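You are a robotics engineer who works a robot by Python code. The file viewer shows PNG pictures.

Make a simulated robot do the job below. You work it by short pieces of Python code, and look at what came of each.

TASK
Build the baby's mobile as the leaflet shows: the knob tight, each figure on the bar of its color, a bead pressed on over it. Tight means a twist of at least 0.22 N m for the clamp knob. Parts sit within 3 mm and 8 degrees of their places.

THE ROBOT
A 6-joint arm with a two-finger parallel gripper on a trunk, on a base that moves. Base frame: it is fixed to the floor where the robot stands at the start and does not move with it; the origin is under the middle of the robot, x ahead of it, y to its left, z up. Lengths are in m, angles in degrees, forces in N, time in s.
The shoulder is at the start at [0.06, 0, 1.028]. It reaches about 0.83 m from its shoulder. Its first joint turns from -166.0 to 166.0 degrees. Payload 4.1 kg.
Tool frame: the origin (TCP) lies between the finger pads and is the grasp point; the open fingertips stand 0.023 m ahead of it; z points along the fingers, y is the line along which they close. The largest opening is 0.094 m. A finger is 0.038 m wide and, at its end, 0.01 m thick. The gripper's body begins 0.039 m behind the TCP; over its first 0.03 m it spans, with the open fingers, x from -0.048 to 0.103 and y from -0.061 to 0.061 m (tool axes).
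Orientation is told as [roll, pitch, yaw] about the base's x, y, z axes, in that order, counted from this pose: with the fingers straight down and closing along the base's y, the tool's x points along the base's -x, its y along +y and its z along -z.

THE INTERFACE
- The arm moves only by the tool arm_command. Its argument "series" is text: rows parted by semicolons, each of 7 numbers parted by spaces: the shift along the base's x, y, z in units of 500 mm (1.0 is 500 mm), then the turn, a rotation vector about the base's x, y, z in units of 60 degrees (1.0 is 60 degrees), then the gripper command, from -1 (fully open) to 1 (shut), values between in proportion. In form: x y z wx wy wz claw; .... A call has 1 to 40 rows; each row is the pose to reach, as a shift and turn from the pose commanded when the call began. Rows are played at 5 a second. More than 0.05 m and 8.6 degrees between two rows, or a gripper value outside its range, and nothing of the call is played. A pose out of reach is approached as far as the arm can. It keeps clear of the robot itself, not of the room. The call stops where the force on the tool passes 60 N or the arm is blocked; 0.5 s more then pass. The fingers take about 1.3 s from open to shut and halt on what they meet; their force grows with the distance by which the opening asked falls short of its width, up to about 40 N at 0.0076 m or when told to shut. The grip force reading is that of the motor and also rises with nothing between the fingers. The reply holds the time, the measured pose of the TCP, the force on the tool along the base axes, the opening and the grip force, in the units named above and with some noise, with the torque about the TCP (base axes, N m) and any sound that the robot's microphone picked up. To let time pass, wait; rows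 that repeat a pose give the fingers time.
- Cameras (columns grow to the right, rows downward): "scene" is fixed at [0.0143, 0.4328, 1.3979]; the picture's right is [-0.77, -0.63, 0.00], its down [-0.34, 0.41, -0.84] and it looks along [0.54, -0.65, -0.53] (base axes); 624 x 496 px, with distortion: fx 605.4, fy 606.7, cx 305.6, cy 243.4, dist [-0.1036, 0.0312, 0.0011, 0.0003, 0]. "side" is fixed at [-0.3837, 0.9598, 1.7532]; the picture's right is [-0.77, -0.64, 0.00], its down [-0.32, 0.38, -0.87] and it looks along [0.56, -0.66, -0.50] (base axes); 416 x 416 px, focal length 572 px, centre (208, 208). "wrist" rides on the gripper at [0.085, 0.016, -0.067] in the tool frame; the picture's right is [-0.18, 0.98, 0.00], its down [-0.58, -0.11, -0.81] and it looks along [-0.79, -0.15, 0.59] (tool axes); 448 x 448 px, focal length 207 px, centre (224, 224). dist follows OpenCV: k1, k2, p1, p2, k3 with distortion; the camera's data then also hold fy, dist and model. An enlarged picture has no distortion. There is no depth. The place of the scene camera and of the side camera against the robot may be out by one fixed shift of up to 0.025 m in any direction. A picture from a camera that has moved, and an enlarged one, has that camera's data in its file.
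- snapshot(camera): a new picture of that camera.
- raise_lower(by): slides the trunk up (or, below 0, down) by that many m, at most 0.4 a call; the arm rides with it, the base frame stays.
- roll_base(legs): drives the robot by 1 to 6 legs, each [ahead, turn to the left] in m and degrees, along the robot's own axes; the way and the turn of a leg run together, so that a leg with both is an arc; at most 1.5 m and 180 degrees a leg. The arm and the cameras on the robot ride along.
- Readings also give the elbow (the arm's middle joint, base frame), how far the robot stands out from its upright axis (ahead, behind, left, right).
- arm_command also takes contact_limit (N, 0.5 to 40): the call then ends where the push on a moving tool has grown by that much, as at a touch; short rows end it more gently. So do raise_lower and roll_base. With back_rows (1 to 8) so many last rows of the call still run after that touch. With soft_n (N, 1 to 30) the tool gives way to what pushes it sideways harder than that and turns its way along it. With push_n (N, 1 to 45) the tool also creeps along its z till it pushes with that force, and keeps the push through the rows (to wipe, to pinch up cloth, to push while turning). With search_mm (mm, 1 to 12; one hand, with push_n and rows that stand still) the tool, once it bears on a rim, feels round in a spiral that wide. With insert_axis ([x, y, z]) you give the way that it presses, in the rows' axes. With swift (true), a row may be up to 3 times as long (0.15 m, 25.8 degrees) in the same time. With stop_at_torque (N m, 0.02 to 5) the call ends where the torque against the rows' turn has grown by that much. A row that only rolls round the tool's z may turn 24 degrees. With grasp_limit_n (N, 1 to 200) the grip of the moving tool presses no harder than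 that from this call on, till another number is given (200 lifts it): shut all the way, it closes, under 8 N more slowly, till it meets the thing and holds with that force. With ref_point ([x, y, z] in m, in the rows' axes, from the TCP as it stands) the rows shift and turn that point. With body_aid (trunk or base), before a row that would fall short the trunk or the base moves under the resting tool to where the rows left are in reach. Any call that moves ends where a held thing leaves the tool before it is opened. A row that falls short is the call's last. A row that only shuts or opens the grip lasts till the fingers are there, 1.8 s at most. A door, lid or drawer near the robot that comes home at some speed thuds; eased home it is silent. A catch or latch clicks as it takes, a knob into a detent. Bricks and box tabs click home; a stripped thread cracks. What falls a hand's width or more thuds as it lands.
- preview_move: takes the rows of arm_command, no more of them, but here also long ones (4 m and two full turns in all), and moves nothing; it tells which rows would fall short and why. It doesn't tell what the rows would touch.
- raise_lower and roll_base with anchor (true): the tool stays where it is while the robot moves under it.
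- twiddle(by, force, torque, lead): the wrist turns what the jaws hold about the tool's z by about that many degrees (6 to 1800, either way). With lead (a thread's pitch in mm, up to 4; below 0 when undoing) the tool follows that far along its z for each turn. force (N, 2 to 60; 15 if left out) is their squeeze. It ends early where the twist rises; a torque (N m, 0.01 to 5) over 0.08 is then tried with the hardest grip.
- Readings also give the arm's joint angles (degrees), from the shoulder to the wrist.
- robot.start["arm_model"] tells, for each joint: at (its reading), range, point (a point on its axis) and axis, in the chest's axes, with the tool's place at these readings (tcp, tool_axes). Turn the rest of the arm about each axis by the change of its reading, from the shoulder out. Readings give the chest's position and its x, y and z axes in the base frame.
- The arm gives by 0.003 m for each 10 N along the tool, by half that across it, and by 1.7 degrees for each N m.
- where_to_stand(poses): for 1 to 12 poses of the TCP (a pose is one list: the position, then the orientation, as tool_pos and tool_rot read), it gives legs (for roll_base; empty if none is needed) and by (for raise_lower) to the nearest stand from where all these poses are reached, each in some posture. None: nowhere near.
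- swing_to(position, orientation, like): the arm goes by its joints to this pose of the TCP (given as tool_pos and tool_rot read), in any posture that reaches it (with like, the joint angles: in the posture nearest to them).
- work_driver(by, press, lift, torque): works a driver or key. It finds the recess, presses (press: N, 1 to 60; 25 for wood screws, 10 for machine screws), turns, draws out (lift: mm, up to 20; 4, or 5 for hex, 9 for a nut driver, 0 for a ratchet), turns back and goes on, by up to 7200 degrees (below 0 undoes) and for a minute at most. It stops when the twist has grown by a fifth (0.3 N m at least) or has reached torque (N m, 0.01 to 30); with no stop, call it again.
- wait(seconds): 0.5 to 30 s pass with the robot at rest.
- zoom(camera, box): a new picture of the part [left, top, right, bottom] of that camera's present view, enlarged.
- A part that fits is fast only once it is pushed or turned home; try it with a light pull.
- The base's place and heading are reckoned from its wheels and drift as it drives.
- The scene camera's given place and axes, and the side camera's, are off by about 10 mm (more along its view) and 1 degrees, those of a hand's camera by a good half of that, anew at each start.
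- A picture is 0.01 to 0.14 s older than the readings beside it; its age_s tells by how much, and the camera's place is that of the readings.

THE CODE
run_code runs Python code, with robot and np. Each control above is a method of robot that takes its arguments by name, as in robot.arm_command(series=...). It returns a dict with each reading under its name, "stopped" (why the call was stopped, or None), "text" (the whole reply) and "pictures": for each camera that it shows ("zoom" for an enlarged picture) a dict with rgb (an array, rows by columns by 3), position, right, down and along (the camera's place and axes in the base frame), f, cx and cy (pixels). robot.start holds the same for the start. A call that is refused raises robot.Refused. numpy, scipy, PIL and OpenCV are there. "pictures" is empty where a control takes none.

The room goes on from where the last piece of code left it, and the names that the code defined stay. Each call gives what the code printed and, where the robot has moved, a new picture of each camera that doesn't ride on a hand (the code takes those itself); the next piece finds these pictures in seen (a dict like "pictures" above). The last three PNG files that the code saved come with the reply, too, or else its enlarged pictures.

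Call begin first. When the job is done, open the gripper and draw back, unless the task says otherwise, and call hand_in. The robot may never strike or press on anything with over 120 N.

Request:
begin()

```text
The code runs in /workdir/runs/start0.
time_s: 0.0
tool_pos: [0.1589, -0.3595, 1.0875]
tool_rot: [0.0, 0.0, 0.0]
contact_force: [0.1, -0.1, 0.3]
wrist_torque: [-0.02, -0.02, -0.02]
width: 0.0939
grip_force: 0.2
joint angles: [74.6, 1.0, 0.0, 107.8, 0.0, 71.2, -74.6]
elbow: [0.0681, -0.0399, 1.3405]
trunk travel left (down, up): [-0.458, 0.132]
robot x, y, heading: [0.002, 0.0021, -0.1]
stands out: [0.255, 0.255, 0.269, 0.42]
chest position: [0.0012, 0.0007, 1.0276]
chest axes: [[1.0, 0.0, 0.0], [0.0, 1.0, 0.0], [0.0, 0.0, 1.0]]
at 0 s; pictures: scene, side
```

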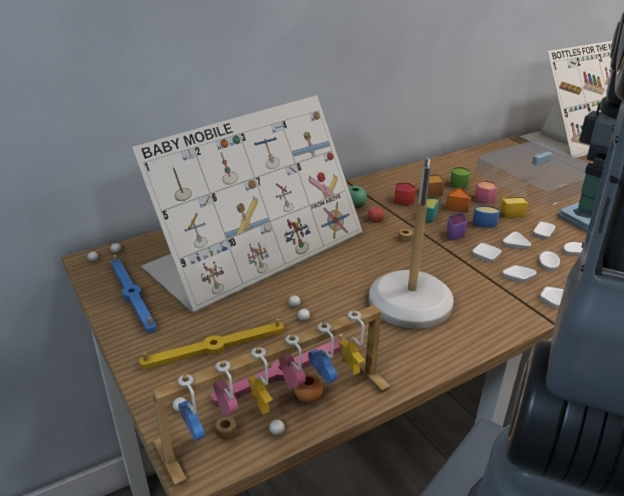

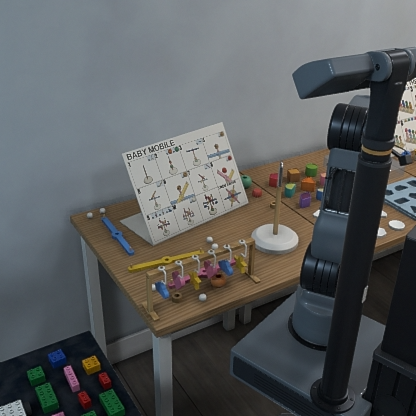

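```python
import numpy as np, cv2
from PIL import Image
print(robot.start.keys())
print(robot.start['arm_model'])
print(robot.start['text'])
def save(p,name):
    Image.fromarray(p['rgb']).save(name)
r=robot.zoom(camera='scene',box=[130,90,370,330]); p=r['pictures']['zoom']; print(p['rgb'].shape, {k:v for k,v in p.items() if k!='rgb'})
save(p,'leaf.png')
r=robot.snapshot(camera='wrist'); save(r['pictures']['wrist'],'w.png'); print({k:v for k,v in r['pictures']['wrist'].items() if k!='rgb'})
```

```text
dict_keys(['stopped', 'text', 'time_s', 'tool_pos', 'tool_rot', 'contact_force', 'wrist_torque', 'width', 'grip_force', 'joint angles', 'elbow', 'trunk travel left (down, up)', 'robot x, y, heading', 'stands out', 'chest position', 'chest axes', 'pictures', 'arm_model'])
{'at': [74.57, 0.96, 0.0, 107.83, 0.0, 71.21, -74.57], 'range': [[-164.0, 164.0], [-84.0, 118.0], [0.0, 0.0], [2.0, 147.0], [-164.0, 164.0], [-115.0, 115.0], [-172.0, 172.0]], 'point': [[0.06, 0.0, -0.1608], [0.06, 0.0, 0.0001], [0.0605, -0.0015, 0.0937], [0.0711, -0.04, 0.3116], [0.1013, -0.1496, 0.3112], [0.159, -0.3586, 0.2374], [0.159, -0.3586, 0.1674]], 'axis': [[0.0, 0.0, -1.0], [0.964, 0.2661, 0.0], [0.0, 0.0, 0.0], [0.964, 0.2661, 0.0], [0.2519, -0.9126, -0.3221], [0.964, 0.2661, -0.0001], [-0.0001, 0.0, -1.0]], 'slides': [False, False, False, False, False, False, False], 'tcp': [0.159, -0.3586, 0.0604], 'tool_axes': [[-1.0, -0.0001, 0.0001], [-0.0001, 1.0, 0.0], [-0.0001, 0.0, -1.0]]}
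time_s: 0.0
tool_pos: [0.1589, -0.3595, 1.0875]
tool_rot: [0.0, 0.0, 0.0]
contact_force: [0.1, -0.1, 0.3]
wrist_torque: [-0.02, -0.02, -0.02]
width: 0.0939
grip_force: 0.2
joint angles: [74.6, 1.0, 0.0, 107.8, 0.0, 71.2, -74.6]
elbow: [0.0681, -0.0399, 1.3405]
trunk travel left (down, up): [-0.458, 0.132]
robot x, y, heading: [0.002, 0.0021, -0.1]
stands out: [0.255, 0.255, 0.269, 0.42]
chest position: [0.0012, 0.0007, 1.0276]
chest axes: [[1.0, 0.0, 0.0], [0.0, 1.0, 0.0], [0.0, 0.0, 1.0]]
(497, 624, 3) {'position': array([0.0143, 0.4328, 1.3979]), 'right': array([-0.773 , -0.6344,  0.    ]), 'down': array([-0.3393,  0.4135, -0.8449]), 'along': array([ 0.536 , -0.6531, -0.5349]), 'f': 1238.1, 'cx': 427.9, 'cy': 318.1, 'age_s': 0.07}
{'position': array([ 0.0747, -0.342 ,  1.1555]), 'right': array([0.1849, 0.9827, 0.    ]), 'down': array([ 0.5805, -0.1092,  0.8069]), 'along': array([ 0.7929, -0.1492, -0.5907]), 'f': 206.8, 'cx': 224.0, 'cy': 224.0, 'age_s': 0.03}
at 0 s; pictures: leaf.png, w.png
```

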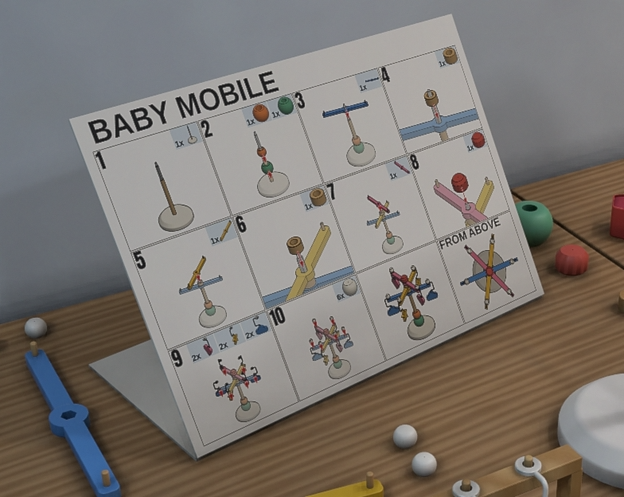

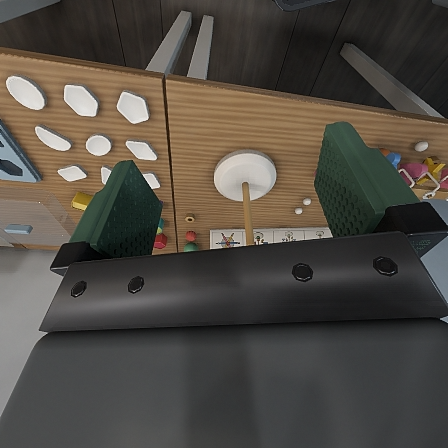

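```python
def Z(cam,box,name=None):
    r=robot.zoom(camera=cam,box=box); p=r['pictures']['zoom']
    if name: save(p,name)
    return p
Z('scene',[138,135,258,230],'a.png');Z('scene',[235,100,355,195],'b.png');Z('scene',[165,205,285,305],'c.png')
```

```text
at 0 s; pictures: a.png, b.png, c.png
```

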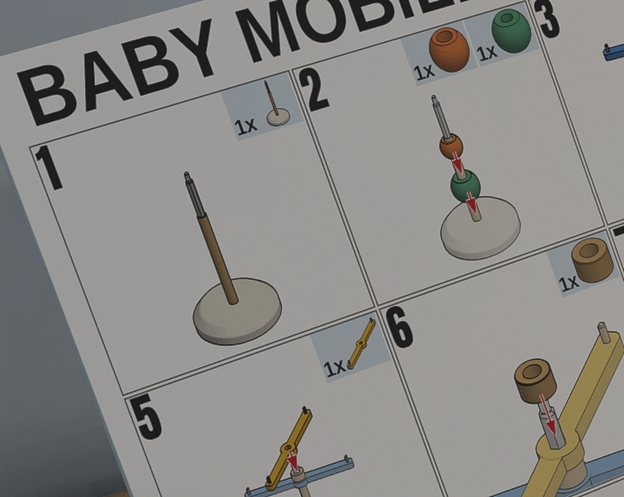

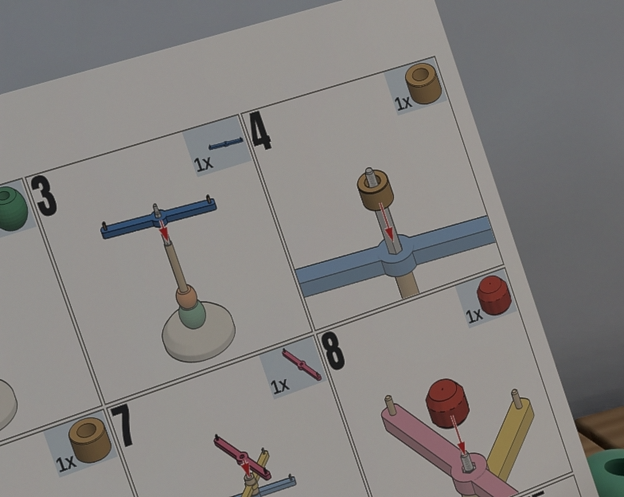

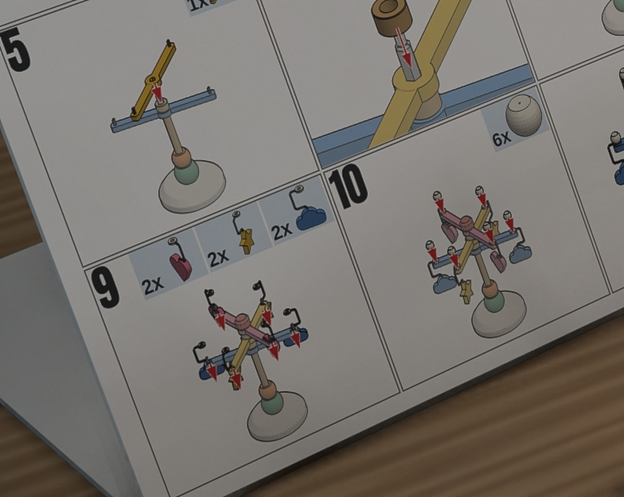

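```python
Z('scene',[260,155,375,265],'a.png');Z('scene',[130,290,400,490],'b.png');Z('scene',[330,145,480,330],'c.png')
```

```text
at 0 s; pictures: a.png, b.png, c.png
```

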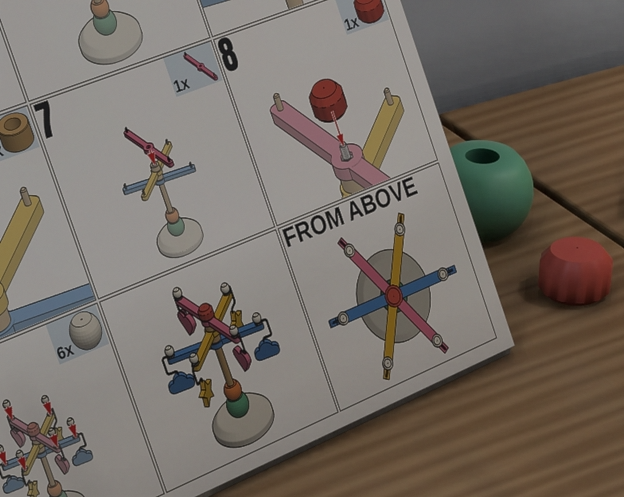

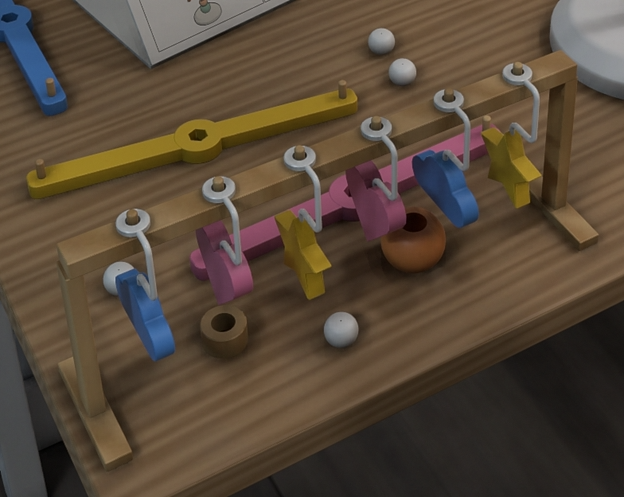

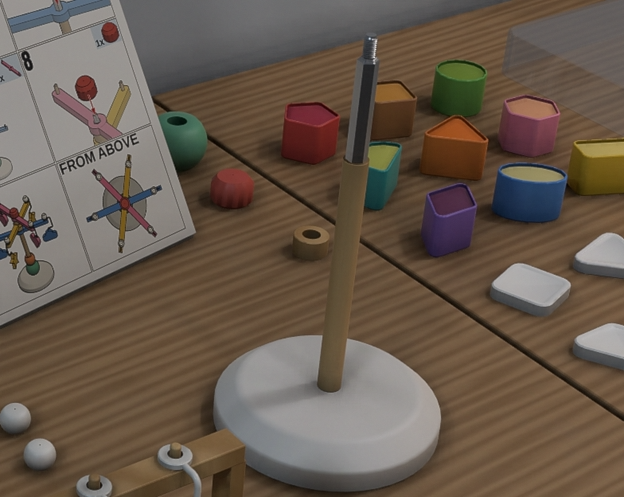

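```python
Z('scene',[305,190,365,245],'a.png');Z('scene',[270,210,325,262],'b.png');Z('side',[70,150,330,340],'c.png')
```

```text
at 0 s; pictures: a.png, b.png, c.png
```

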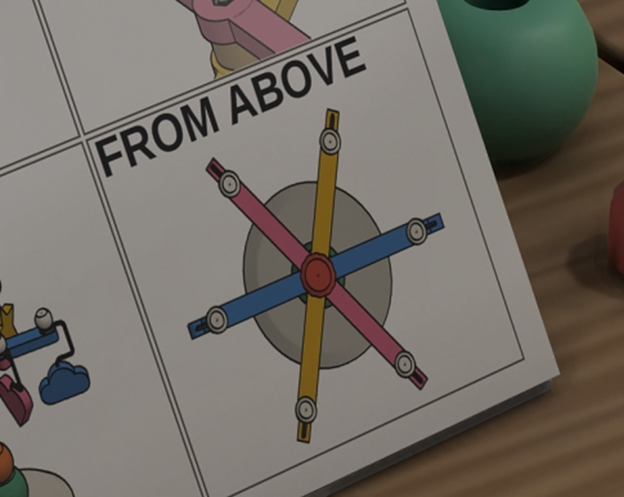

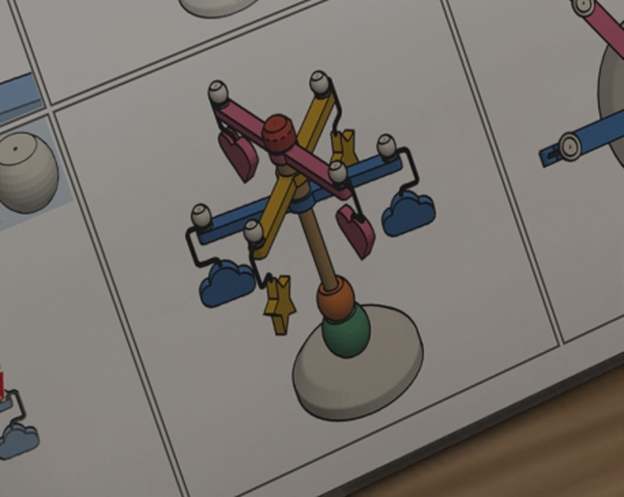

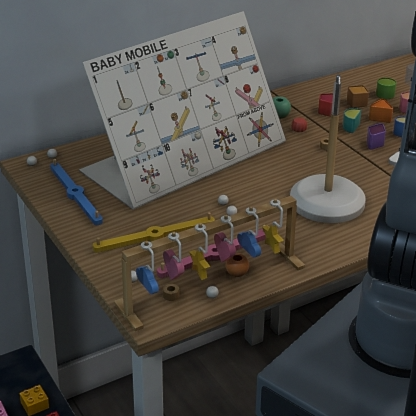

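```python
from scipy.spatial.transform import Rotation as Rot
import json,time
sc=robot.start['pictures']['scene']; sd=robot.start['pictures']['side']
print({k:v for k,v in sc.items() if k!='rgb'}); print({k:v for k,v in sd.items() if k!='rgb'})
def camR(p): return np.array([p['right'],p['down'],p['along']],float)
def ray(p,u,v):
    fx=p['f'];fy=p.get('fy',fx)
    if p.get('dist') is not None:
        K=np.array([[fx,0,p['cx']],[0,fy,p['cy']],[0,0,1.]])
        x,y=cv2.undistortPoints(np.array([[[u,v]]],float),K,np.array(p['dist'],float))[0,0]
    else: x=(u-p['cx'])/fx;y=(v-p['cy'])/fy
    d=camR(p).T@np.array([x,y,1.]);return np.array(p['position'],float),d/np.linalg.norm(d)
def proj(p,X):
    X=np.atleast_2d(np.array(X,float)); c=(X-np.array(p['position']))@camR(p).T
    fx=p['f'];fy=p.get('fy',fx)
    if p.get('dist') is not None:
        K=np.array([[fx,0,p['cx']],[0,fy,p['cy']],[0,0,1.]])
        return cv2.projectPoints(c,np.zeros(3),np.zeros(3),K,np.array(p['dist'],float))[0][:,0,:]
    return np.c_[c[:,0]/c[:,2]*fx+p['cx'],c[:,1]/c[:,2]*fy+p['cy']]
def onz(p,u,v,z):
    o,d=ray(p,u,v);return o+d*(z-o[2])/d[2]
def tri(obs):
    A=np.zeros((3,3));b=np.zeros(3)
    for p,u,v in obs:
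        o,d=ray(p,u,v);M=np.eye(3)-np.outer(d,d);A+=M;b+=M@o
    X=np.linalg.solve(A,b)
    return X,[np.round(proj(p,X)[0]-[u,v],1) for p,u,v in obs]
np.set_printoptions(precision=4,suppress=True,linewidth=160)
w0=robot.snapshot(camera='wrist')['pictures']['wrist']
print('rod foot',tri([(sc,413,289),(w0,245.5,184)]))
print('bead',tri([(sc,294,301),(w0,298,211)]),tri([(sc,303,314),(w0,307,202)]))
print('spacer',tri([(sc,405,234),(w0,190,218)]))
print('knob',tri([(sc,376,214),(w0,191,236)]))
print('bead',tri([(sc,277,427),(w0,421,146)]))
```

```text
{'position': array([0.0143, 0.4328, 1.3979]), 'right': array([-0.773 , -0.6344,  0.    ]), 'down': array([-0.3393,  0.4135, -0.8449]), 'along': array([ 0.536 , -0.6531, -0.5349]), 'f': 605.4, 'cx': 305.6, 'cy': 243.4, 'fy': 606.7, 'dist': array([-0.1036,  0.0312,  0.0011,  0.0003,  0.    ]), 'model': 'radial', 'age_s': 0.07}
{'position': array([-0.3837,  0.9598,  1.7532]), 'right': array([-0.765, -0.644,  0.   ]), 'down': array([-0.3223,  0.3829, -0.8657]), 'along': array([ 0.5576, -0.6623, -0.5005]), 'f': 571.5, 'cx': 208.0, 'cy': 208.0, 'age_s': 0.065}
rod foot (array([ 0.4206, -0.3528,  0.7684]), [array([-3.2, -6.4]), array([ 0.4, -5.2])])
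bead (array([ 0.5741, -0.2105,  0.7515]), [array([-2.4, -6.3]), array([ 0.5, -4. ])]) (array([ 0.5368, -0.1901,  0.7532]), [array([-2.5, -6. ]), array([ 0.5, -4. ])])
spacer (array([ 0.5453, -0.536 ,  0.75  ]), [array([-1.9, -6.6]), array([ 0.6, -4.6])])
knob (array([ 0.6332, -0.5597,  0.757 ]), [array([-1.3, -6.7]), array([ 0.8, -4.3])])
bead (array([0.4026, 0.0266, 0.7544]), [array([-2.6, -4. ]), array([ 0.9, -3.2])])
at 0 s; pictures: none, as the robot has not moved
```

```python
zt=0.745
for n,(u,v,h) in dict(green=(356,196,.018),knob=(376,214,.01),sp1=(405,234,.008),base=(411,300,.015),b1=(294,301,.009),b2=(303,314,.009),b3=(277,427,.009),b4=(180,404,.009),b5=(93,256,.009),b6=(115,248,.009),sp2=(226,427,.008),orange=(309,388,.015),blue=(133,291,.01),blueA=(116,260,.01),blueB=(151,328,.01),yel=(214,343,.01),yelA=(145,362,.01),yelB=(279,327,.01),pinkA=(217,396,.01),pinkB=(340,345,.01),
   tabFL=(172,496,0),tabBL=(62,258,0),tabFR=(555,322,0),leafFL=(194,308,0),leafFR=(362,232,0),leafBL=(141,267,0),rackfootL=(180,480,0),rackfootR=(384,388,0)).items():
    X=onz(sc,u,v,zt+h);print(n,X, round(np.hypot(X[0]-.06,X[1]),3))
print(robot.where_to_stand(poses=[[0.69,-0.57,0.76,0,0,0],[0.42,-0.35,1.05,0,0,0]])['text'])
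print(robot.where_to_stand(poses=[[0.69,-0.57,0.76,0,0,0],[0.42,-0.35,1.05,0,0,0],[0.85,0.0,0.76,0,0,0]])['text'])
```

```text
green [ 0.6889 -0.5672  0.763 ] 0.847
knob [ 0.6163 -0.5397  0.755 ] 0.775
sp1 [ 0.526  -0.5115  0.753 ] 0.692
base [ 0.3979 -0.3207  0.76  ] 0.466
b1 [ 0.5571 -0.197   0.754 ] 0.535
b2 [ 0.5225 -0.1795  0.754 ] 0.496
b3 [0.3955 0.0295 0.754 ] 0.337
b4 [0.5283 0.0864 0.754 ] 0.476
b5 [ 0.9511 -0.0552  0.754 ] 0.893
b6 [ 0.9414 -0.1003  0.754 ] 0.887
sp2 [0.4493 0.0731 0.753 ] 0.396
orange [ 0.404  -0.0496  0.76  ] 0.348
blue [ 0.796  -0.0351  0.755 ] 0.737
blueA [ 0.9027 -0.0751  0.755 ] 0.846
blueB [0.6904 0.0083 0.755 ] 0.63
yel [ 0.5841 -0.0329  0.755 ] 0.525
yelA [0.6339 0.0652 0.755 ] 0.578
yelB [ 0.5306 -0.1278  0.755 ] 0.488
pinkA [0.4984 0.0426 0.755 ] 0.44
pinkB [ 0.4275 -0.156   0.755 ] 0.399
tabFL [0.4276 0.1888 0.745 ] 0.413
tabBL [ 1.0066 -0.0179  0.745 ] 0.947
tabFR [ 0.183  -0.4409  0.745 ] 0.458
leafFL [ 0.6856 -0.0803  0.745 ] 0.631
leafFR [ 0.6059 -0.473   0.745 ] 0.722
leafBL [ 0.8587 -0.0995  0.745 ] 0.805
rackfootL [0.4378 0.1668 0.745 ] 0.413
rackfootR [ 0.3275 -0.1307  0.745 ] 0.298
legs: [[0.0, -26.6], [0.3354, 0.0], [0.0, 11.6]]
by: -0.2
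legs: [[0.0, -26.6], [0.3354, 0.0], [0.0, 11.6]]
by: -0.2
at 0 s; pictures: scene, side
```

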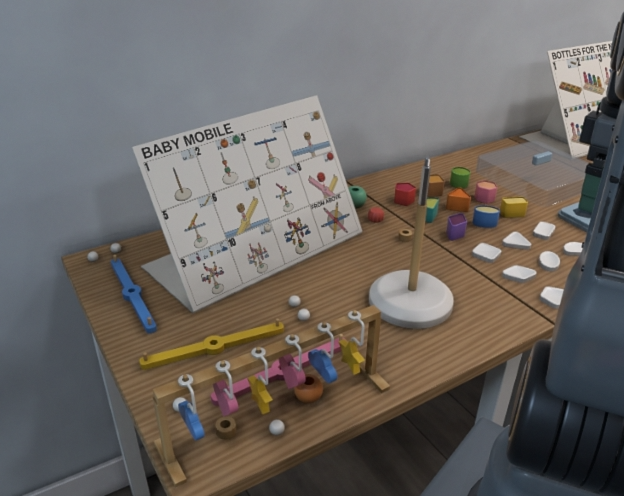

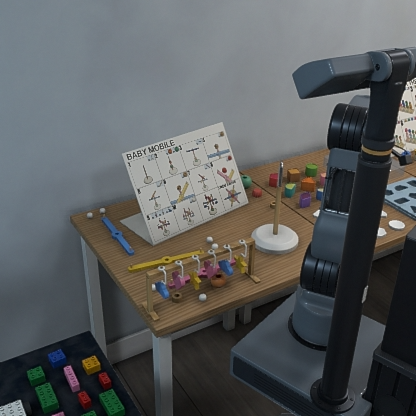

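```python
for z in [0.2,0.3,0.4,0.5,0.6,0.7,0.8,0.87,1.028]:
    print(z,proj(sd,[[0.06,0,z],[0.255,0.255,z],[0.255,-0.255,z]]).round(0).tolist(), proj(sc,[[0.06,0,z]]).round(0).tolist())
Z('side',[200,200,416,416],'a.png');Z('side',[250,20,416,220],'b.png');Z('side',[0,0,416,416],'c.png')
```

```text
0.2 [[304.0, 495.0], [196.0, 518.0], [295.0, 407.0]] [[449.0, 735.0]]
0.3 [[307.0, 473.0], [195.0, 496.0], [297.0, 386.0]] [[458.0, 712.0]]
0.4 [[310.0, 450.0], [195.0, 473.0], [299.0, 364.0]] [[469.0, 687.0]]
0.5 [[313.0, 425.0], [194.0, 448.0], [302.0, 340.0]] [[481.0, 657.0]]
0.6 [[317.0, 399.0], [194.0, 421.0], [305.0, 316.0]] [[494.0, 623.0]]
0.7 [[321.0, 371.0], [193.0, 393.0], [307.0, 290.0]] [[510.0, 582.0]]
0.8 [[325.0, 340.0], [193.0, 362.0], [310.0, 262.0]] [[529.0, 534.0]]
0.87 [[328.0, 318.0], [192.0, 339.0], [313.0, 241.0]] [[544.0, 494.0]]
1.028 [[336.0, 262.0], [191.0, 281.0], [318.0, 192.0]] [[585.0, 382.0]]
at 0 s; pictures: a.png, b.png, c.png
```

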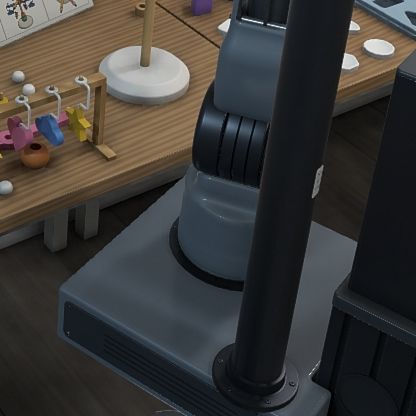

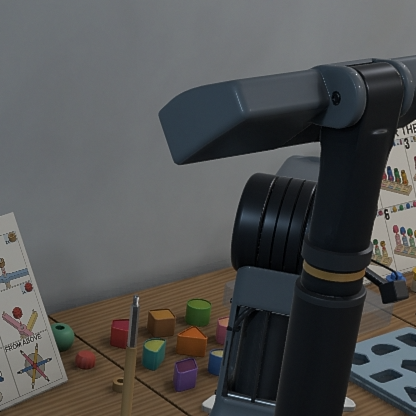

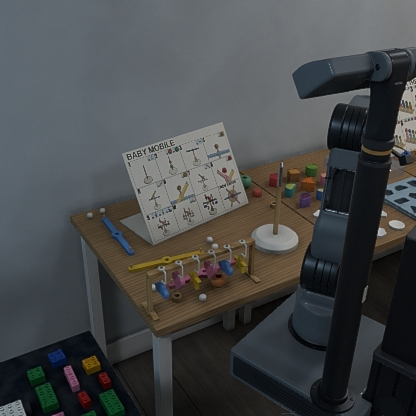

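```python
t=time.time()
rs=[robot.snapshot(camera='wrist') for i in range(8)]
print(time.time()-t)
print(rs[0]['text'])
print(rs[0].keys())
print(np.array([r['pictures']['wrist']['position'] for r in rs]))
print(np.array([r['pictures']['wrist']['along'] for r in rs]))
rs=[robot.wait(seconds=0.5) for i in range(6)]
print(rs[0]['text'])
for r in rs: print(r['tool_pos'],r['tool_rot'],r['joint angles'],r['contact_force'],r['wrist_torque'],r['width'],r['robot x, y, heading'])
for z in [0.78,0.8,0.82,0.84]:
    print(z,onz(sd,231,350,z),onz(sd,297,290,z), onz(sd,385,325,z),onz(sd,318,327,z))
```

```text
6.242419242858887
taken
dict_keys(['stopped', 'text', 'taken', 'pictures'])
[[ 0.0747 -0.342   1.1555]
 [ 0.0747 -0.342   1.1555]
 [ 0.0747 -0.342   1.1555]
 [ 0.0747 -0.342   1.1555]
 [ 0.0747 -0.342   1.1555]
 [ 0.0747 -0.342   1.1555]
 [ 0.0747 -0.342   1.1555]
 [ 0.0747 -0.342   1.1555]]
[[ 0.7929 -0.1492 -0.5907]
 [ 0.7929 -0.1492 -0.5907]
 [ 0.7929 -0.1492 -0.5907]
 [ 0.7929 -0.1492 -0.5907]
 [ 0.7929 -0.1492 -0.5907]
 [ 0.7929 -0.1492 -0.5907]
 [ 0.7929 -0.1492 -0.5907]
 [ 0.7929 -0.1492 -0.5907]]
time_s: 0.5
tool_pos: [0.1589, -0.3595, 1.0876]
tool_rot: [0.0, 0.0, 0.0]
contact_force: [0.5, 0.7, 0.4]
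mean force: [0.11, -0.03, -0.26]
wrist_torque: [0.01, -0.02, -0.01]
width: 0.0939
grip_force: 0.1
joint angles: [74.6, 1.0, 0.0, 107.8, 0.0, 71.2, -74.6]
elbow: [0.0681, -0.0399, 1.3405]
trunk travel left (down, up): [-0.458, 0.132]
robot x, y, heading: [0.002, 0.0021, -0.1]
stands out: [0.255, 0.255, 0.269, 0.42]
chest position: [0.0012, 0.0007, 1.0276]
chest axes: [[1.0, 0.0, 0.0], [0.0, 1.0, 0.0], [0.0, 0.0, 1.0]]
[0.1589, -0.3595, 1.0876] [0.0, 0.0, 0.0] [74.6, 1.0, 0.0, 107.8, 0.0, 71.2, -74.6] [0.5, 0.7, 0.4] [0.01, -0.02, -0.01] 0.0939 [0.002, 0.0021, -0.1]
[0.1589, -0.3595, 1.0875] [0.0, 0.0, 0.0] [74.6, 1.0, 0.0, 107.8, 0.0, 71.2, -74.6] [-0.5, 0.5, -0.3] [0.01, 0.01, 0.02] 0.0939 [0.002, 0.0021, -0.1]
[0.1589, -0.3595, 1.0875] [0.0, 0.0, 0.0] [74.6, 1.0, 0.0, 107.8, 0.0, 71.2, -74.6] [0.9, -1.5, 0.2] [-0.03, 0.04, 0.0] 0.0939 [0.002, 0.0021, -0.1]
[0.1589, -0.3595, 1.0876] [0.0, 0.0, 0.0] [74.6, 1.0, 0.0, 107.8, 0.0, 71.2, -74.6] [0.0, -0.1, -0.1] [0.01, -0.02, 0.0] 0.0939 [0.002, 0.0021, -0.1]
[0.1589, -0.3595, 1.0875] [0.0, 0.0, 0.0] [74.6, 1.0, 0.0, 107.8, 0.0, 71.2, -74.6] [0.2, -0.3, -0.4] [0.02, 0.0, -0.03] 0.0939 [0.002, 0.0021, -0.1]
[0.1589, -0.3595, 1.0875] [0.0, 0.0, 0.0] [74.6, 1.0, 0.0, 107.8, 0.0, 71.2, -74.6] [0.0, 0.7, 0.0] [-0.02, 0.0, 0.0] 0.0939 [0.002, 0.0021, -0.1]
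0.78 [0.2238 0.1532 0.78  ] [ 0.2273 -0.1426  0.78  ] [-0.018  -0.1651  0.78  ] [ 0.107  -0.0502  0.78  ]
0.8 [0.2114 0.1698 0.8   ] [ 0.2148 -0.1199  0.8   ] [-0.0255 -0.142   0.8   ] [ 0.0969 -0.0295  0.8   ]
0.82 [0.1989 0.1864 0.82  ] [ 0.2022 -0.0973  0.82  ] [-0.033  -0.1189  0.82  ] [ 0.0868 -0.0087  0.82  ]
0.84 [0.1864 0.203  0.84  ] [ 0.1896 -0.0746  0.84  ] [-0.0405 -0.0957  0.84  ] [0.0767 0.012  0.84  ]
at 3 s; pictures: scene, side
```

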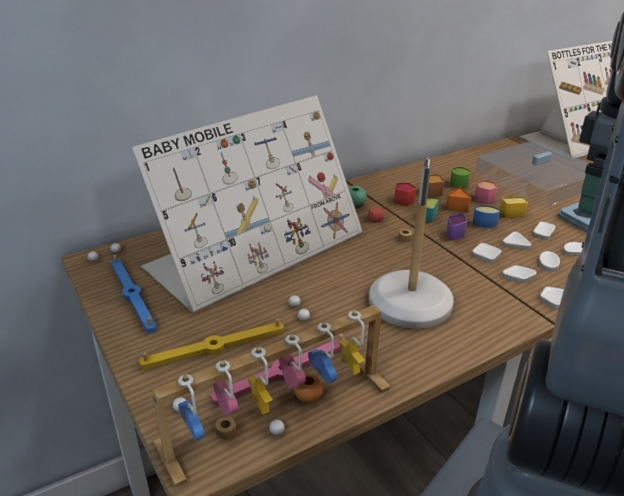

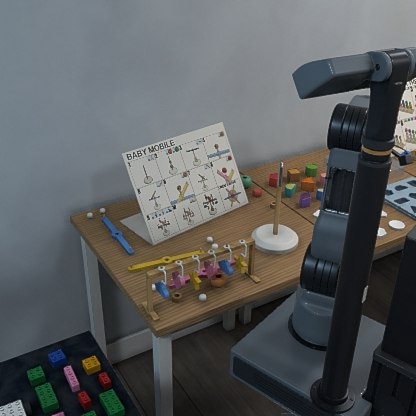

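```python
R0=np.diag([-1.,1,-1])
def RPY(r,p,y): return Rot.from_euler('xyz',[r,p,y],degrees=True).as_matrix()@R0
def toRPY(R): return Rot.from_matrix(R@R0).as_euler('xyz',degrees=True)
class S: pass
st=S(); st.g=-1.; st.r=robot.wait(seconds=0.5)
def upd(r):
    if 'tool_pos' in r: st.r=r
    return r
def P(): return np.array(st.r['tool_pos'],float)
def RR(): return RPY(*st.r['tool_rot'])
def gw(w): return float(np.clip(1-2*w/0.094,-1,1))
def brief(r=None):
    r=r or st.r
    s=f"t={r['time_s']} pos={r['tool_pos']} rot={r['tool_rot']} F={r.get('mean force',r['contact_force'])} T={r['wrist_torque']} w={r['width']} gf={r['grip_force']} J={r['joint angles']}"
    if r['stopped']: s+=' STOPPED: '+str(r['stopped'])
    known=['time_s','tool_pos','tool_rot','contact_force','mean force','wrist_torque','width','grip_force','joint angles','elbow','trunk travel','robot x','stands out','chest']
    for l in r['text'].split('\n'):
        if not any(l.startswith(k) for k in known): s+=' | '+l
    print(s)
def rows_txt(rows): return '; '.join(' '.join(f'{v:.6f}' for v in row) for row in rows)
def mkrows(dp,rv,g,step=0.03,astep=7.,hold=1,ease=False):
    dp=np.array(dp,float);rv=np.array(rv,float)
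    n=int(max(1,np.ceil(np.linalg.norm(dp)/step-1e-9),np.ceil(np.linalg.norm(rv)/astep-1e-9)))
    return [list(dp*(i/n)/0.5)+list(rv*(i/n)/60)+[g] for i in range(1,n+1)]+[list(dp/0.5)+list(rv/60)+[g]]*hold
def rel(dp=(0,0,0),rv=(0,0,0),g=None,step=0.03,astep=7.,hold=1,**kw):
    if g is not None: st.g=g
    dp=np.array(dp,float);rv=np.array(rv,float)
    n=int(max(1,np.ceil(np.linalg.norm(dp)/step),np.ceil(np.linalg.norm(rv)/astep)))
    k=int(np.ceil(n/(39-hold)))
    for i in range(k):
        r=upd(robot.arm_command(series=rows_txt(mkrows(dp/k,rv/k,st.g,step,astep,hold if i==k-1 else 0)),**kw))
        if r['stopped']: break
    return r
def delta(pos,R):
    dp=np.array(pos,float)-P() if pos is not None else np.zeros(3)
    rv=np.degrees(Rot.from_matrix(R@RR().T).as_rotvec()) if R is not None else np.zeros(3)
    return dp,rv
def goto(pos=None,R=None,g=None,**kw):
    if R is not None and np.shape(R)==(3,): R=RPY(*R)
    dp,rv=delta(pos,R)
    return rel(dp,rv,g,**kw)
def prev(pos=None,R=None):
    if R is not None and np.shape(R)==(3,): R=RPY(*R)
    dp,rv=delta(pos,R)
    return robot.preview_move(series=rows_txt([list(dp/0.5)+list(rv/60)+[st.g]]))['text']
def grip(g,**kw):
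    st.g=g
    return upd(robot.arm_command(series=rows_txt([[0]*6+[g]]*3),**kw))
def W(name=None):
    p=robot.snapshot(camera='wrist')['pictures']['wrist']; p['tp']=P(); p['tR']=RR(); p['cam']='wrist'
    if name: save(p,name)
    return p
def Z(cam,box,name=None):
    p=robot.zoom(camera=cam,box=[int(round(b)) for b in box])['pictures']['zoom']; p['tp']=P(); p['tR']=RR(); p['cam']=cam; p['box']=box
    if name: save(p,name)
    return p
def big(p,name,s=2): Image.fromarray(cv2.resize(p['rgb'],None,fx=s,fy=s,interpolation=cv2.INTER_CUBIC)).save(name)
print(prev([0.16,-0.36,1.15],[0,0,80]))
brief(goto([0.16,-0.36,1.15],[0,0,0]))
brief(goto([0.16,-0.36,1.15],[0,0,80]))
p=W();big(p,'a.png');w1=p
```

```text
every row is in reach
t=4.5 pos=[0.159, -0.3597, 1.1512] rot=[0.0, 0.0, 0.0] F=[-0.6, -0.3, -0.7] T=[0.01, 0.02, -0.01] w=0.0939 gf=0.0 J=[74.5, -0.4, 0.0, 98.5, 0.0, 81.8, -74.5] | joints allow a turn about the tool's z of: [240.0, -90.0]
t=7.3 pos=[0.1611, -0.36, 1.1498] rot=[0.2, 0.0, 80.2] F=[-0.4, -0.2, 0.7] T=[-0.03, -0.01, -0.02] w=0.0939 gf=0.2 J=[74.2, -0.1, 0.0, 98.5, -0.1, 81.8, -154.3] | joints allow a turn about the tool's z of: [320.0, -10.0]
at 7 s; pictures: scene, side, a.png
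```

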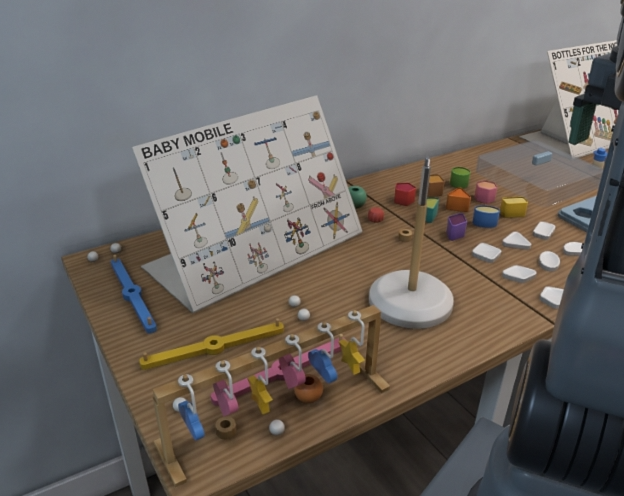

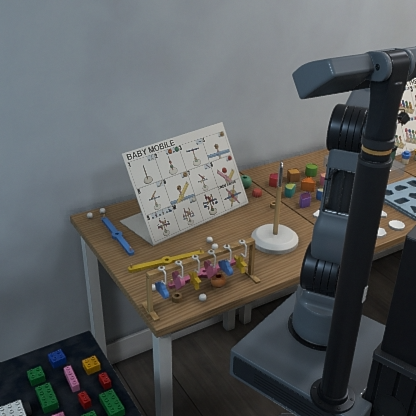

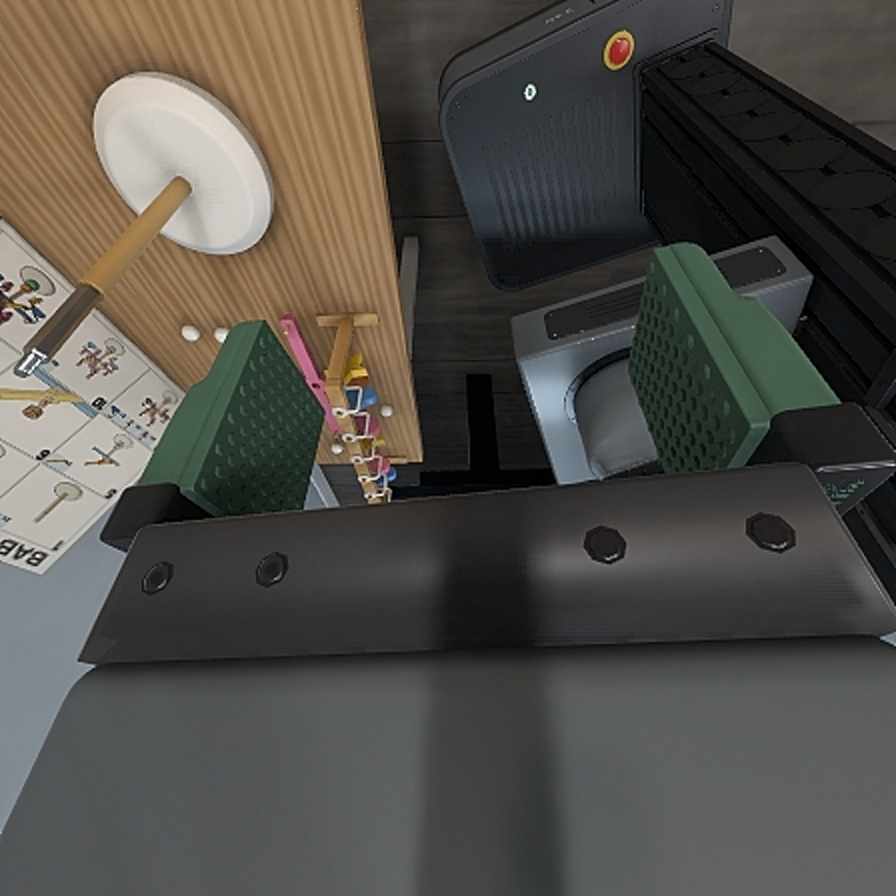

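```python
def fine(pos=None,R=None,tol=0.0003,atol=0.15,n=4,**kw):
    if R is not None and np.shape(R)==(3,): R=RPY(*R)
    if pos is None: pos=P()
    if R is None: R=RR()
    r=goto(pos,R,**kw)
    for i in range(n):
        if r['stopped']: break
        dp,rv=delta(pos,R)
        if np.linalg.norm(dp)<tol and np.linalg.norm(rv)<atol: break
        if np.linalg.norm(dp)>0.01: print('far off',dp);break
        r=rel(dp,rv,hold=2)
    return r
brief(goto([0.25,-0.30,1.15],[0,0,-21]))
print(prev([0.33,-0.05,1.12],[0,15,-21]))
brief(fine([0.33,-0.05,1.12],[0,15,-21]))
p=W();big(p,'a.png');w2=p
```

```text
t=10.7 pos=[0.2503, -0.3002, 1.149] rot=[-0.3, 0.0, -21.2] F=[-0.2, -0.2, 0.0] T=[0.02, -0.02, -0.02] w=0.0939 gf=0.1 J=[57.6, -3.7, 0.0, 102.5, -0.3, 81.1, -36.3] | joints allow a turn about the tool's z of: [200.0, -130.0]
every row is in reach
t=16.0 pos=[0.3303, -0.0493, 1.1194] rot=[-0.1, 14.9, -21.1] F=[0.21, 0.03, -0.33] T=[-0.01, 0.02, 0.0] w=0.0939 gf=0.0 J=[11.9, -9.2, 0.0, 114.0, 2.3, 90.0, 9.0] | joints allow a turn about the tool's z of: [160.0, -180.0]
at 16 s; pictures: scene, side, a.png
```

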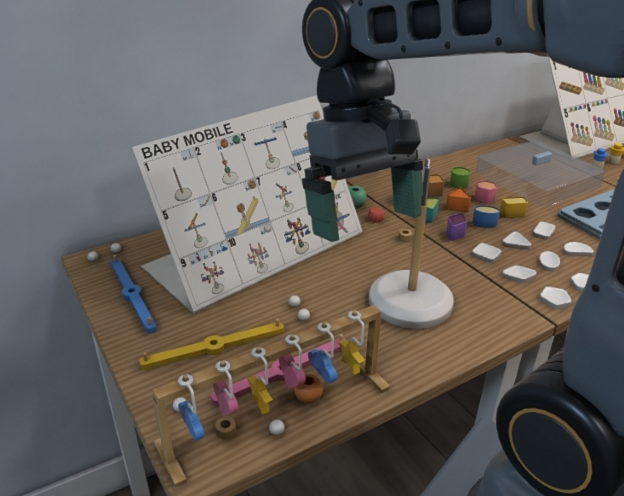

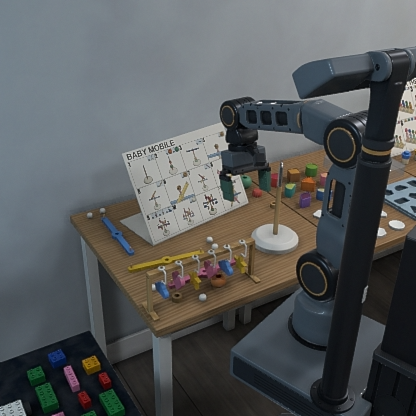

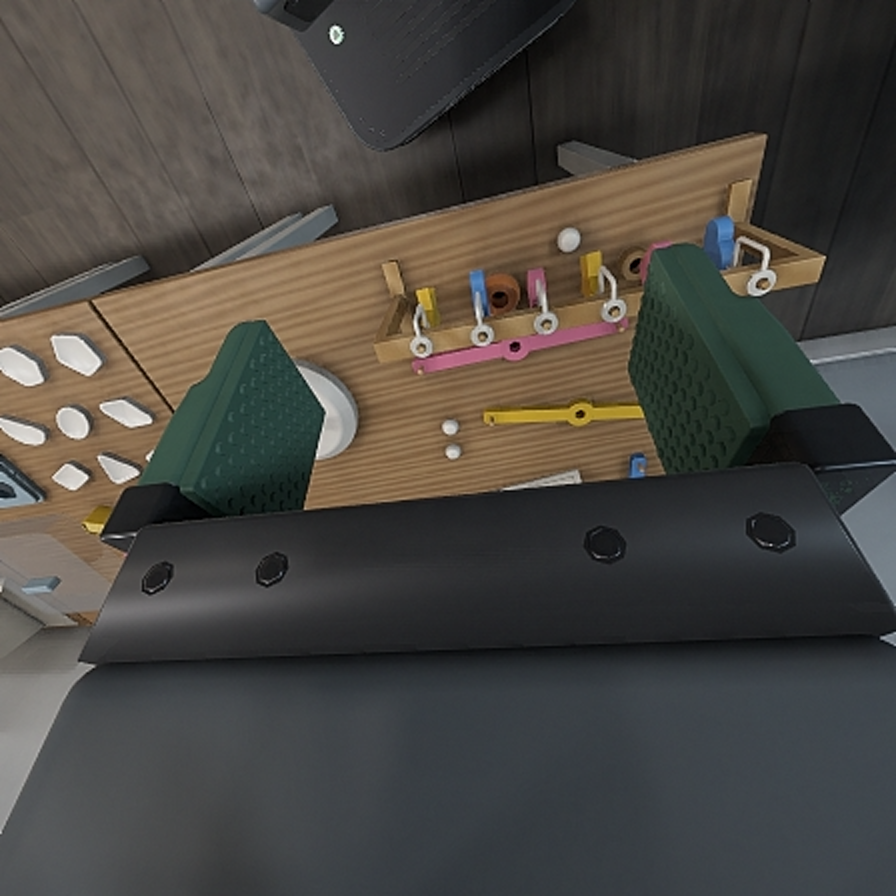

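```python
def WM(s=4,box=(0,0,448,224),name=None):
    T=448//s; l,t,r_,b=box
    nx=int(np.ceil((r_-l)/T));ny=int(np.ceil((b-t)/T))
    img=np.zeros((ny*448,nx*448,3),np.uint8);first=None
    for j in range(ny):
        for i in range(nx):
            p=Z('wrist',[l+i*T,t+j*T,l+(i+1)*T,t+(j+1)*T])
            img[j*448:(j+1)*448,i*448:(i+1)*448]=p['rgb']
            if first is None: first=p
    q=dict(first);q['rgb']=img
    if name: save(q,name)
    return q
a=Z('wrist',[0,0,112,112]);b=Z('wrist',[112,112,224,224])
for p in (a,b): print(p['rgb'].shape,{k:v for k,v in p.items() if k not in('rgb','tR')})
V={}
V['a']=WM(name='a.png')
Z('scene',[290,130,440,250],'b.png')
```

```text
(448, 448, 3) {'position': array([ 0.2766, -0.0103,  1.2079]), 'right': array([ 0.5203,  0.8525, -0.05  ]), 'down': array([ 0.6792, -0.3775,  0.6295]), 'along': array([ 0.5177, -0.3615, -0.7754]), 'f': 827.1, 'cx': 896.0, 'cy': 896.0, 'age_s': 0.047, 'tp': array([ 0.3303, -0.0493,  1.1194]), 'cam': 'wrist', 'box': [0, 0, 112, 112]}
(448, 448, 3) {'position': array([ 0.2766, -0.0103,  1.2079]), 'right': array([ 0.5203,  0.8525, -0.05  ]), 'down': array([ 0.6792, -0.3775,  0.6295]), 'along': array([ 0.5177, -0.3615, -0.7754]), 'f': 827.1, 'cx': 448.0, 'cy': 448.0, 'age_s': 0.047, 'tp': array([ 0.3303, -0.0493,  1.1194]), 'cam': 'wrist', 'box': [112, 112, 224, 224]}
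at 16 s; pictures: a.png, b.png
```

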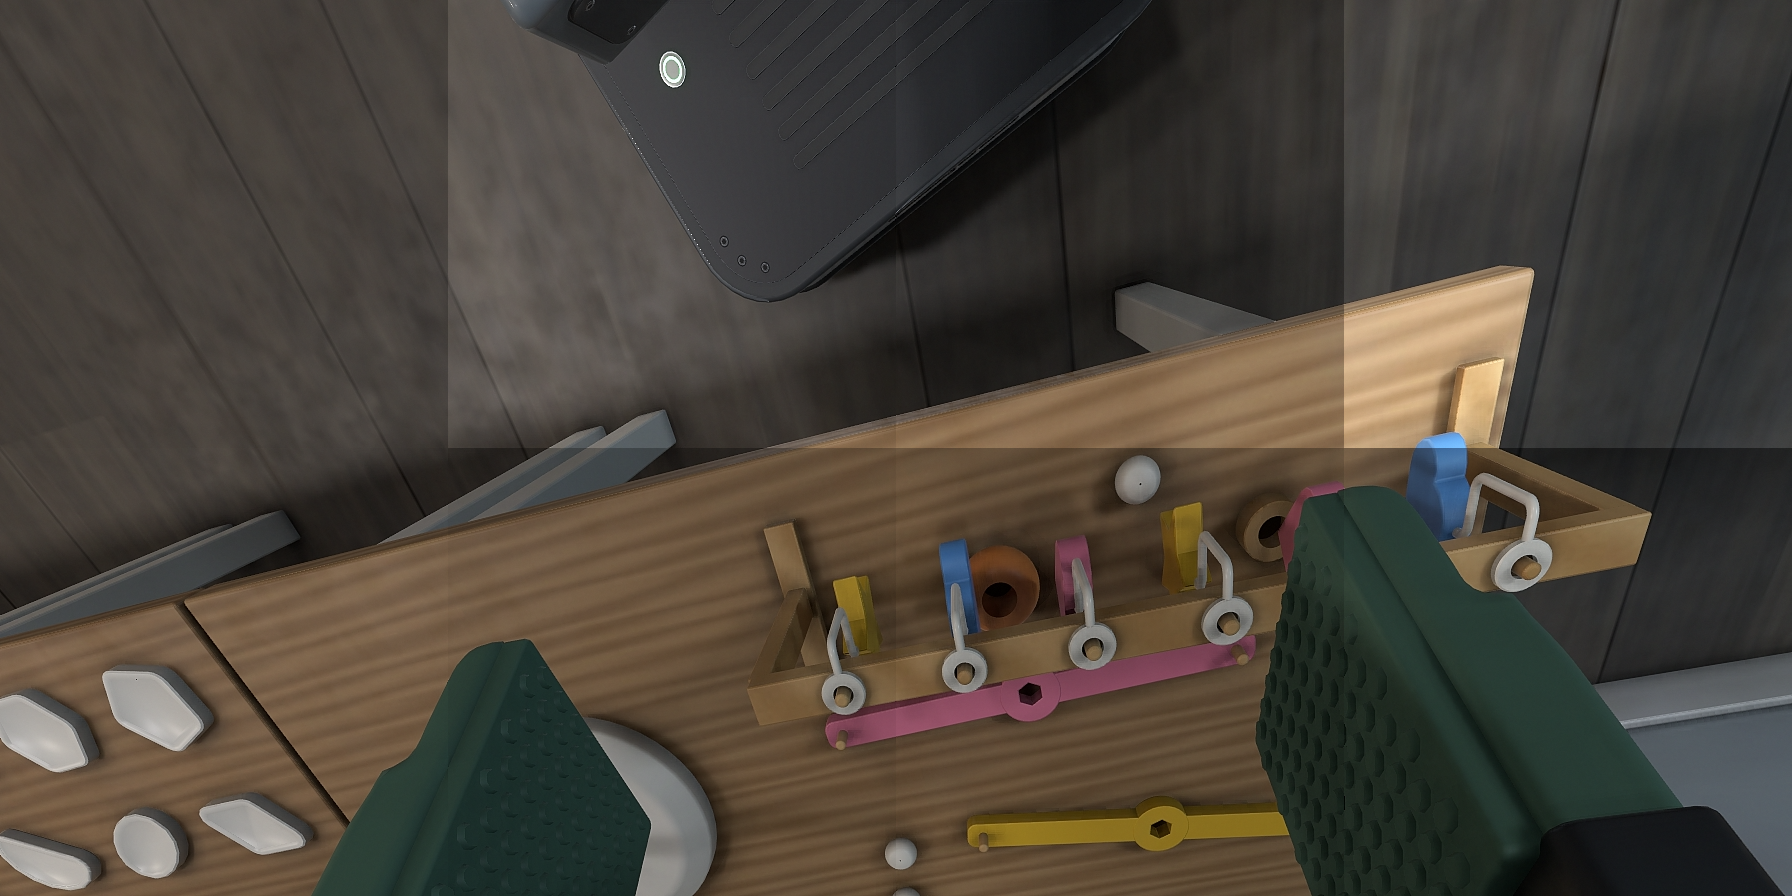

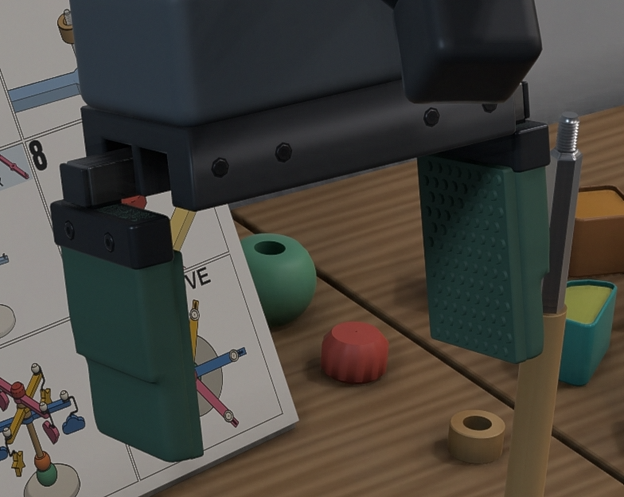

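```python
from scipy.optimize import least_squares
AM=robot.start['arm_model']; JI=[0,1,3,4,5,6]
AT=np.array(AM['at'])[JI];AX=np.array(AM['axis'])[JI];AX/=np.linalg.norm(AX,axis=1)[:,None];PT=np.array(AM['point'])[JI];RG=np.array(AM['range'])[JI]
def chest():
    return np.array(st.r['chest position']),np.array(st.r['chest axes']).T
def FK(q,ch=None):
    cp,cR=ch or chest()
    R=cR.copy();t=cp.copy();pts=[]
    for i in range(6):
        pts.append(R@PT[i]+t)
        Ri=Rot.from_rotvec(AX[i]*np.radians(q[i]-AT[i])).as_matrix()
        t=t+R@(PT[i]-Ri@PT[i]);R=R@Ri
    return R@np.array(AM['tcp'])+t,R@np.array(AM['tool_axes']).T,np.array(pts)
def Q(): return np.array(st.r['joint angles'])[JI]
def IK(pos,R,q0=None,ch=None):
    if np.shape(R)==(3,): R=RPY(*R)
    q0=Q() if q0 is None else np.array(q0,float)
    def f(q):
        p,Rq,_=FK(q,ch);return np.r_[(p-pos)*1000,np.degrees(Rot.from_matrix(Rq@R.T).as_rotvec())*3]
    lo=RG[:,0].copy();lo[2]=13
    s=least_squares(f,np.clip(q0,lo+.01,RG[:,1]-.01),bounds=(lo,RG[:,1]))
    return s.x,np.linalg.norm(s.fun)
print(FK(Q())[0],P(),toRPY(FK(Q())[1]))
# nominal mount from readings
pw=V['a']; Rt=RR()
CR0=np.array([[-0.1849,0.9827,0.],[-0.5805,-0.1092,-0.8069],[-0.7929,-0.1492,0.5907]])
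CR0=Rot.from_matrix(CR0).as_matrix()
print(camR(pw)@Rt, Rt.T@(pw['position']-P()), RPY(0,0,0).T@(w0['position']-np.array([0.1589,-0.3595,1.0875])))
u,v=proj(V['a'],[0.3955,0.0295,0.754])[0]/4;print(u,v)
Z('wrist',[284-37,120-37,284+38,120+38],'a.png')
Z('scene',[265,415,290,440],'b.png')
```

```text
[ 0.3324 -0.0491  1.1196] [ 0.3303 -0.0493  1.1194] [ -0.1074  14.972  -21.209 ]
[[-0.1854  0.9827  0.0007]
 [-0.5818 -0.1091 -0.806 ]
 [-0.7919 -0.1499  0.5919]] [ 0.0847  0.0169 -0.0691] [ 0.0842  0.0175 -0.068 ]
285.38589075543 110.0244618760747
at 16 s; pictures: a.png, b.png
```

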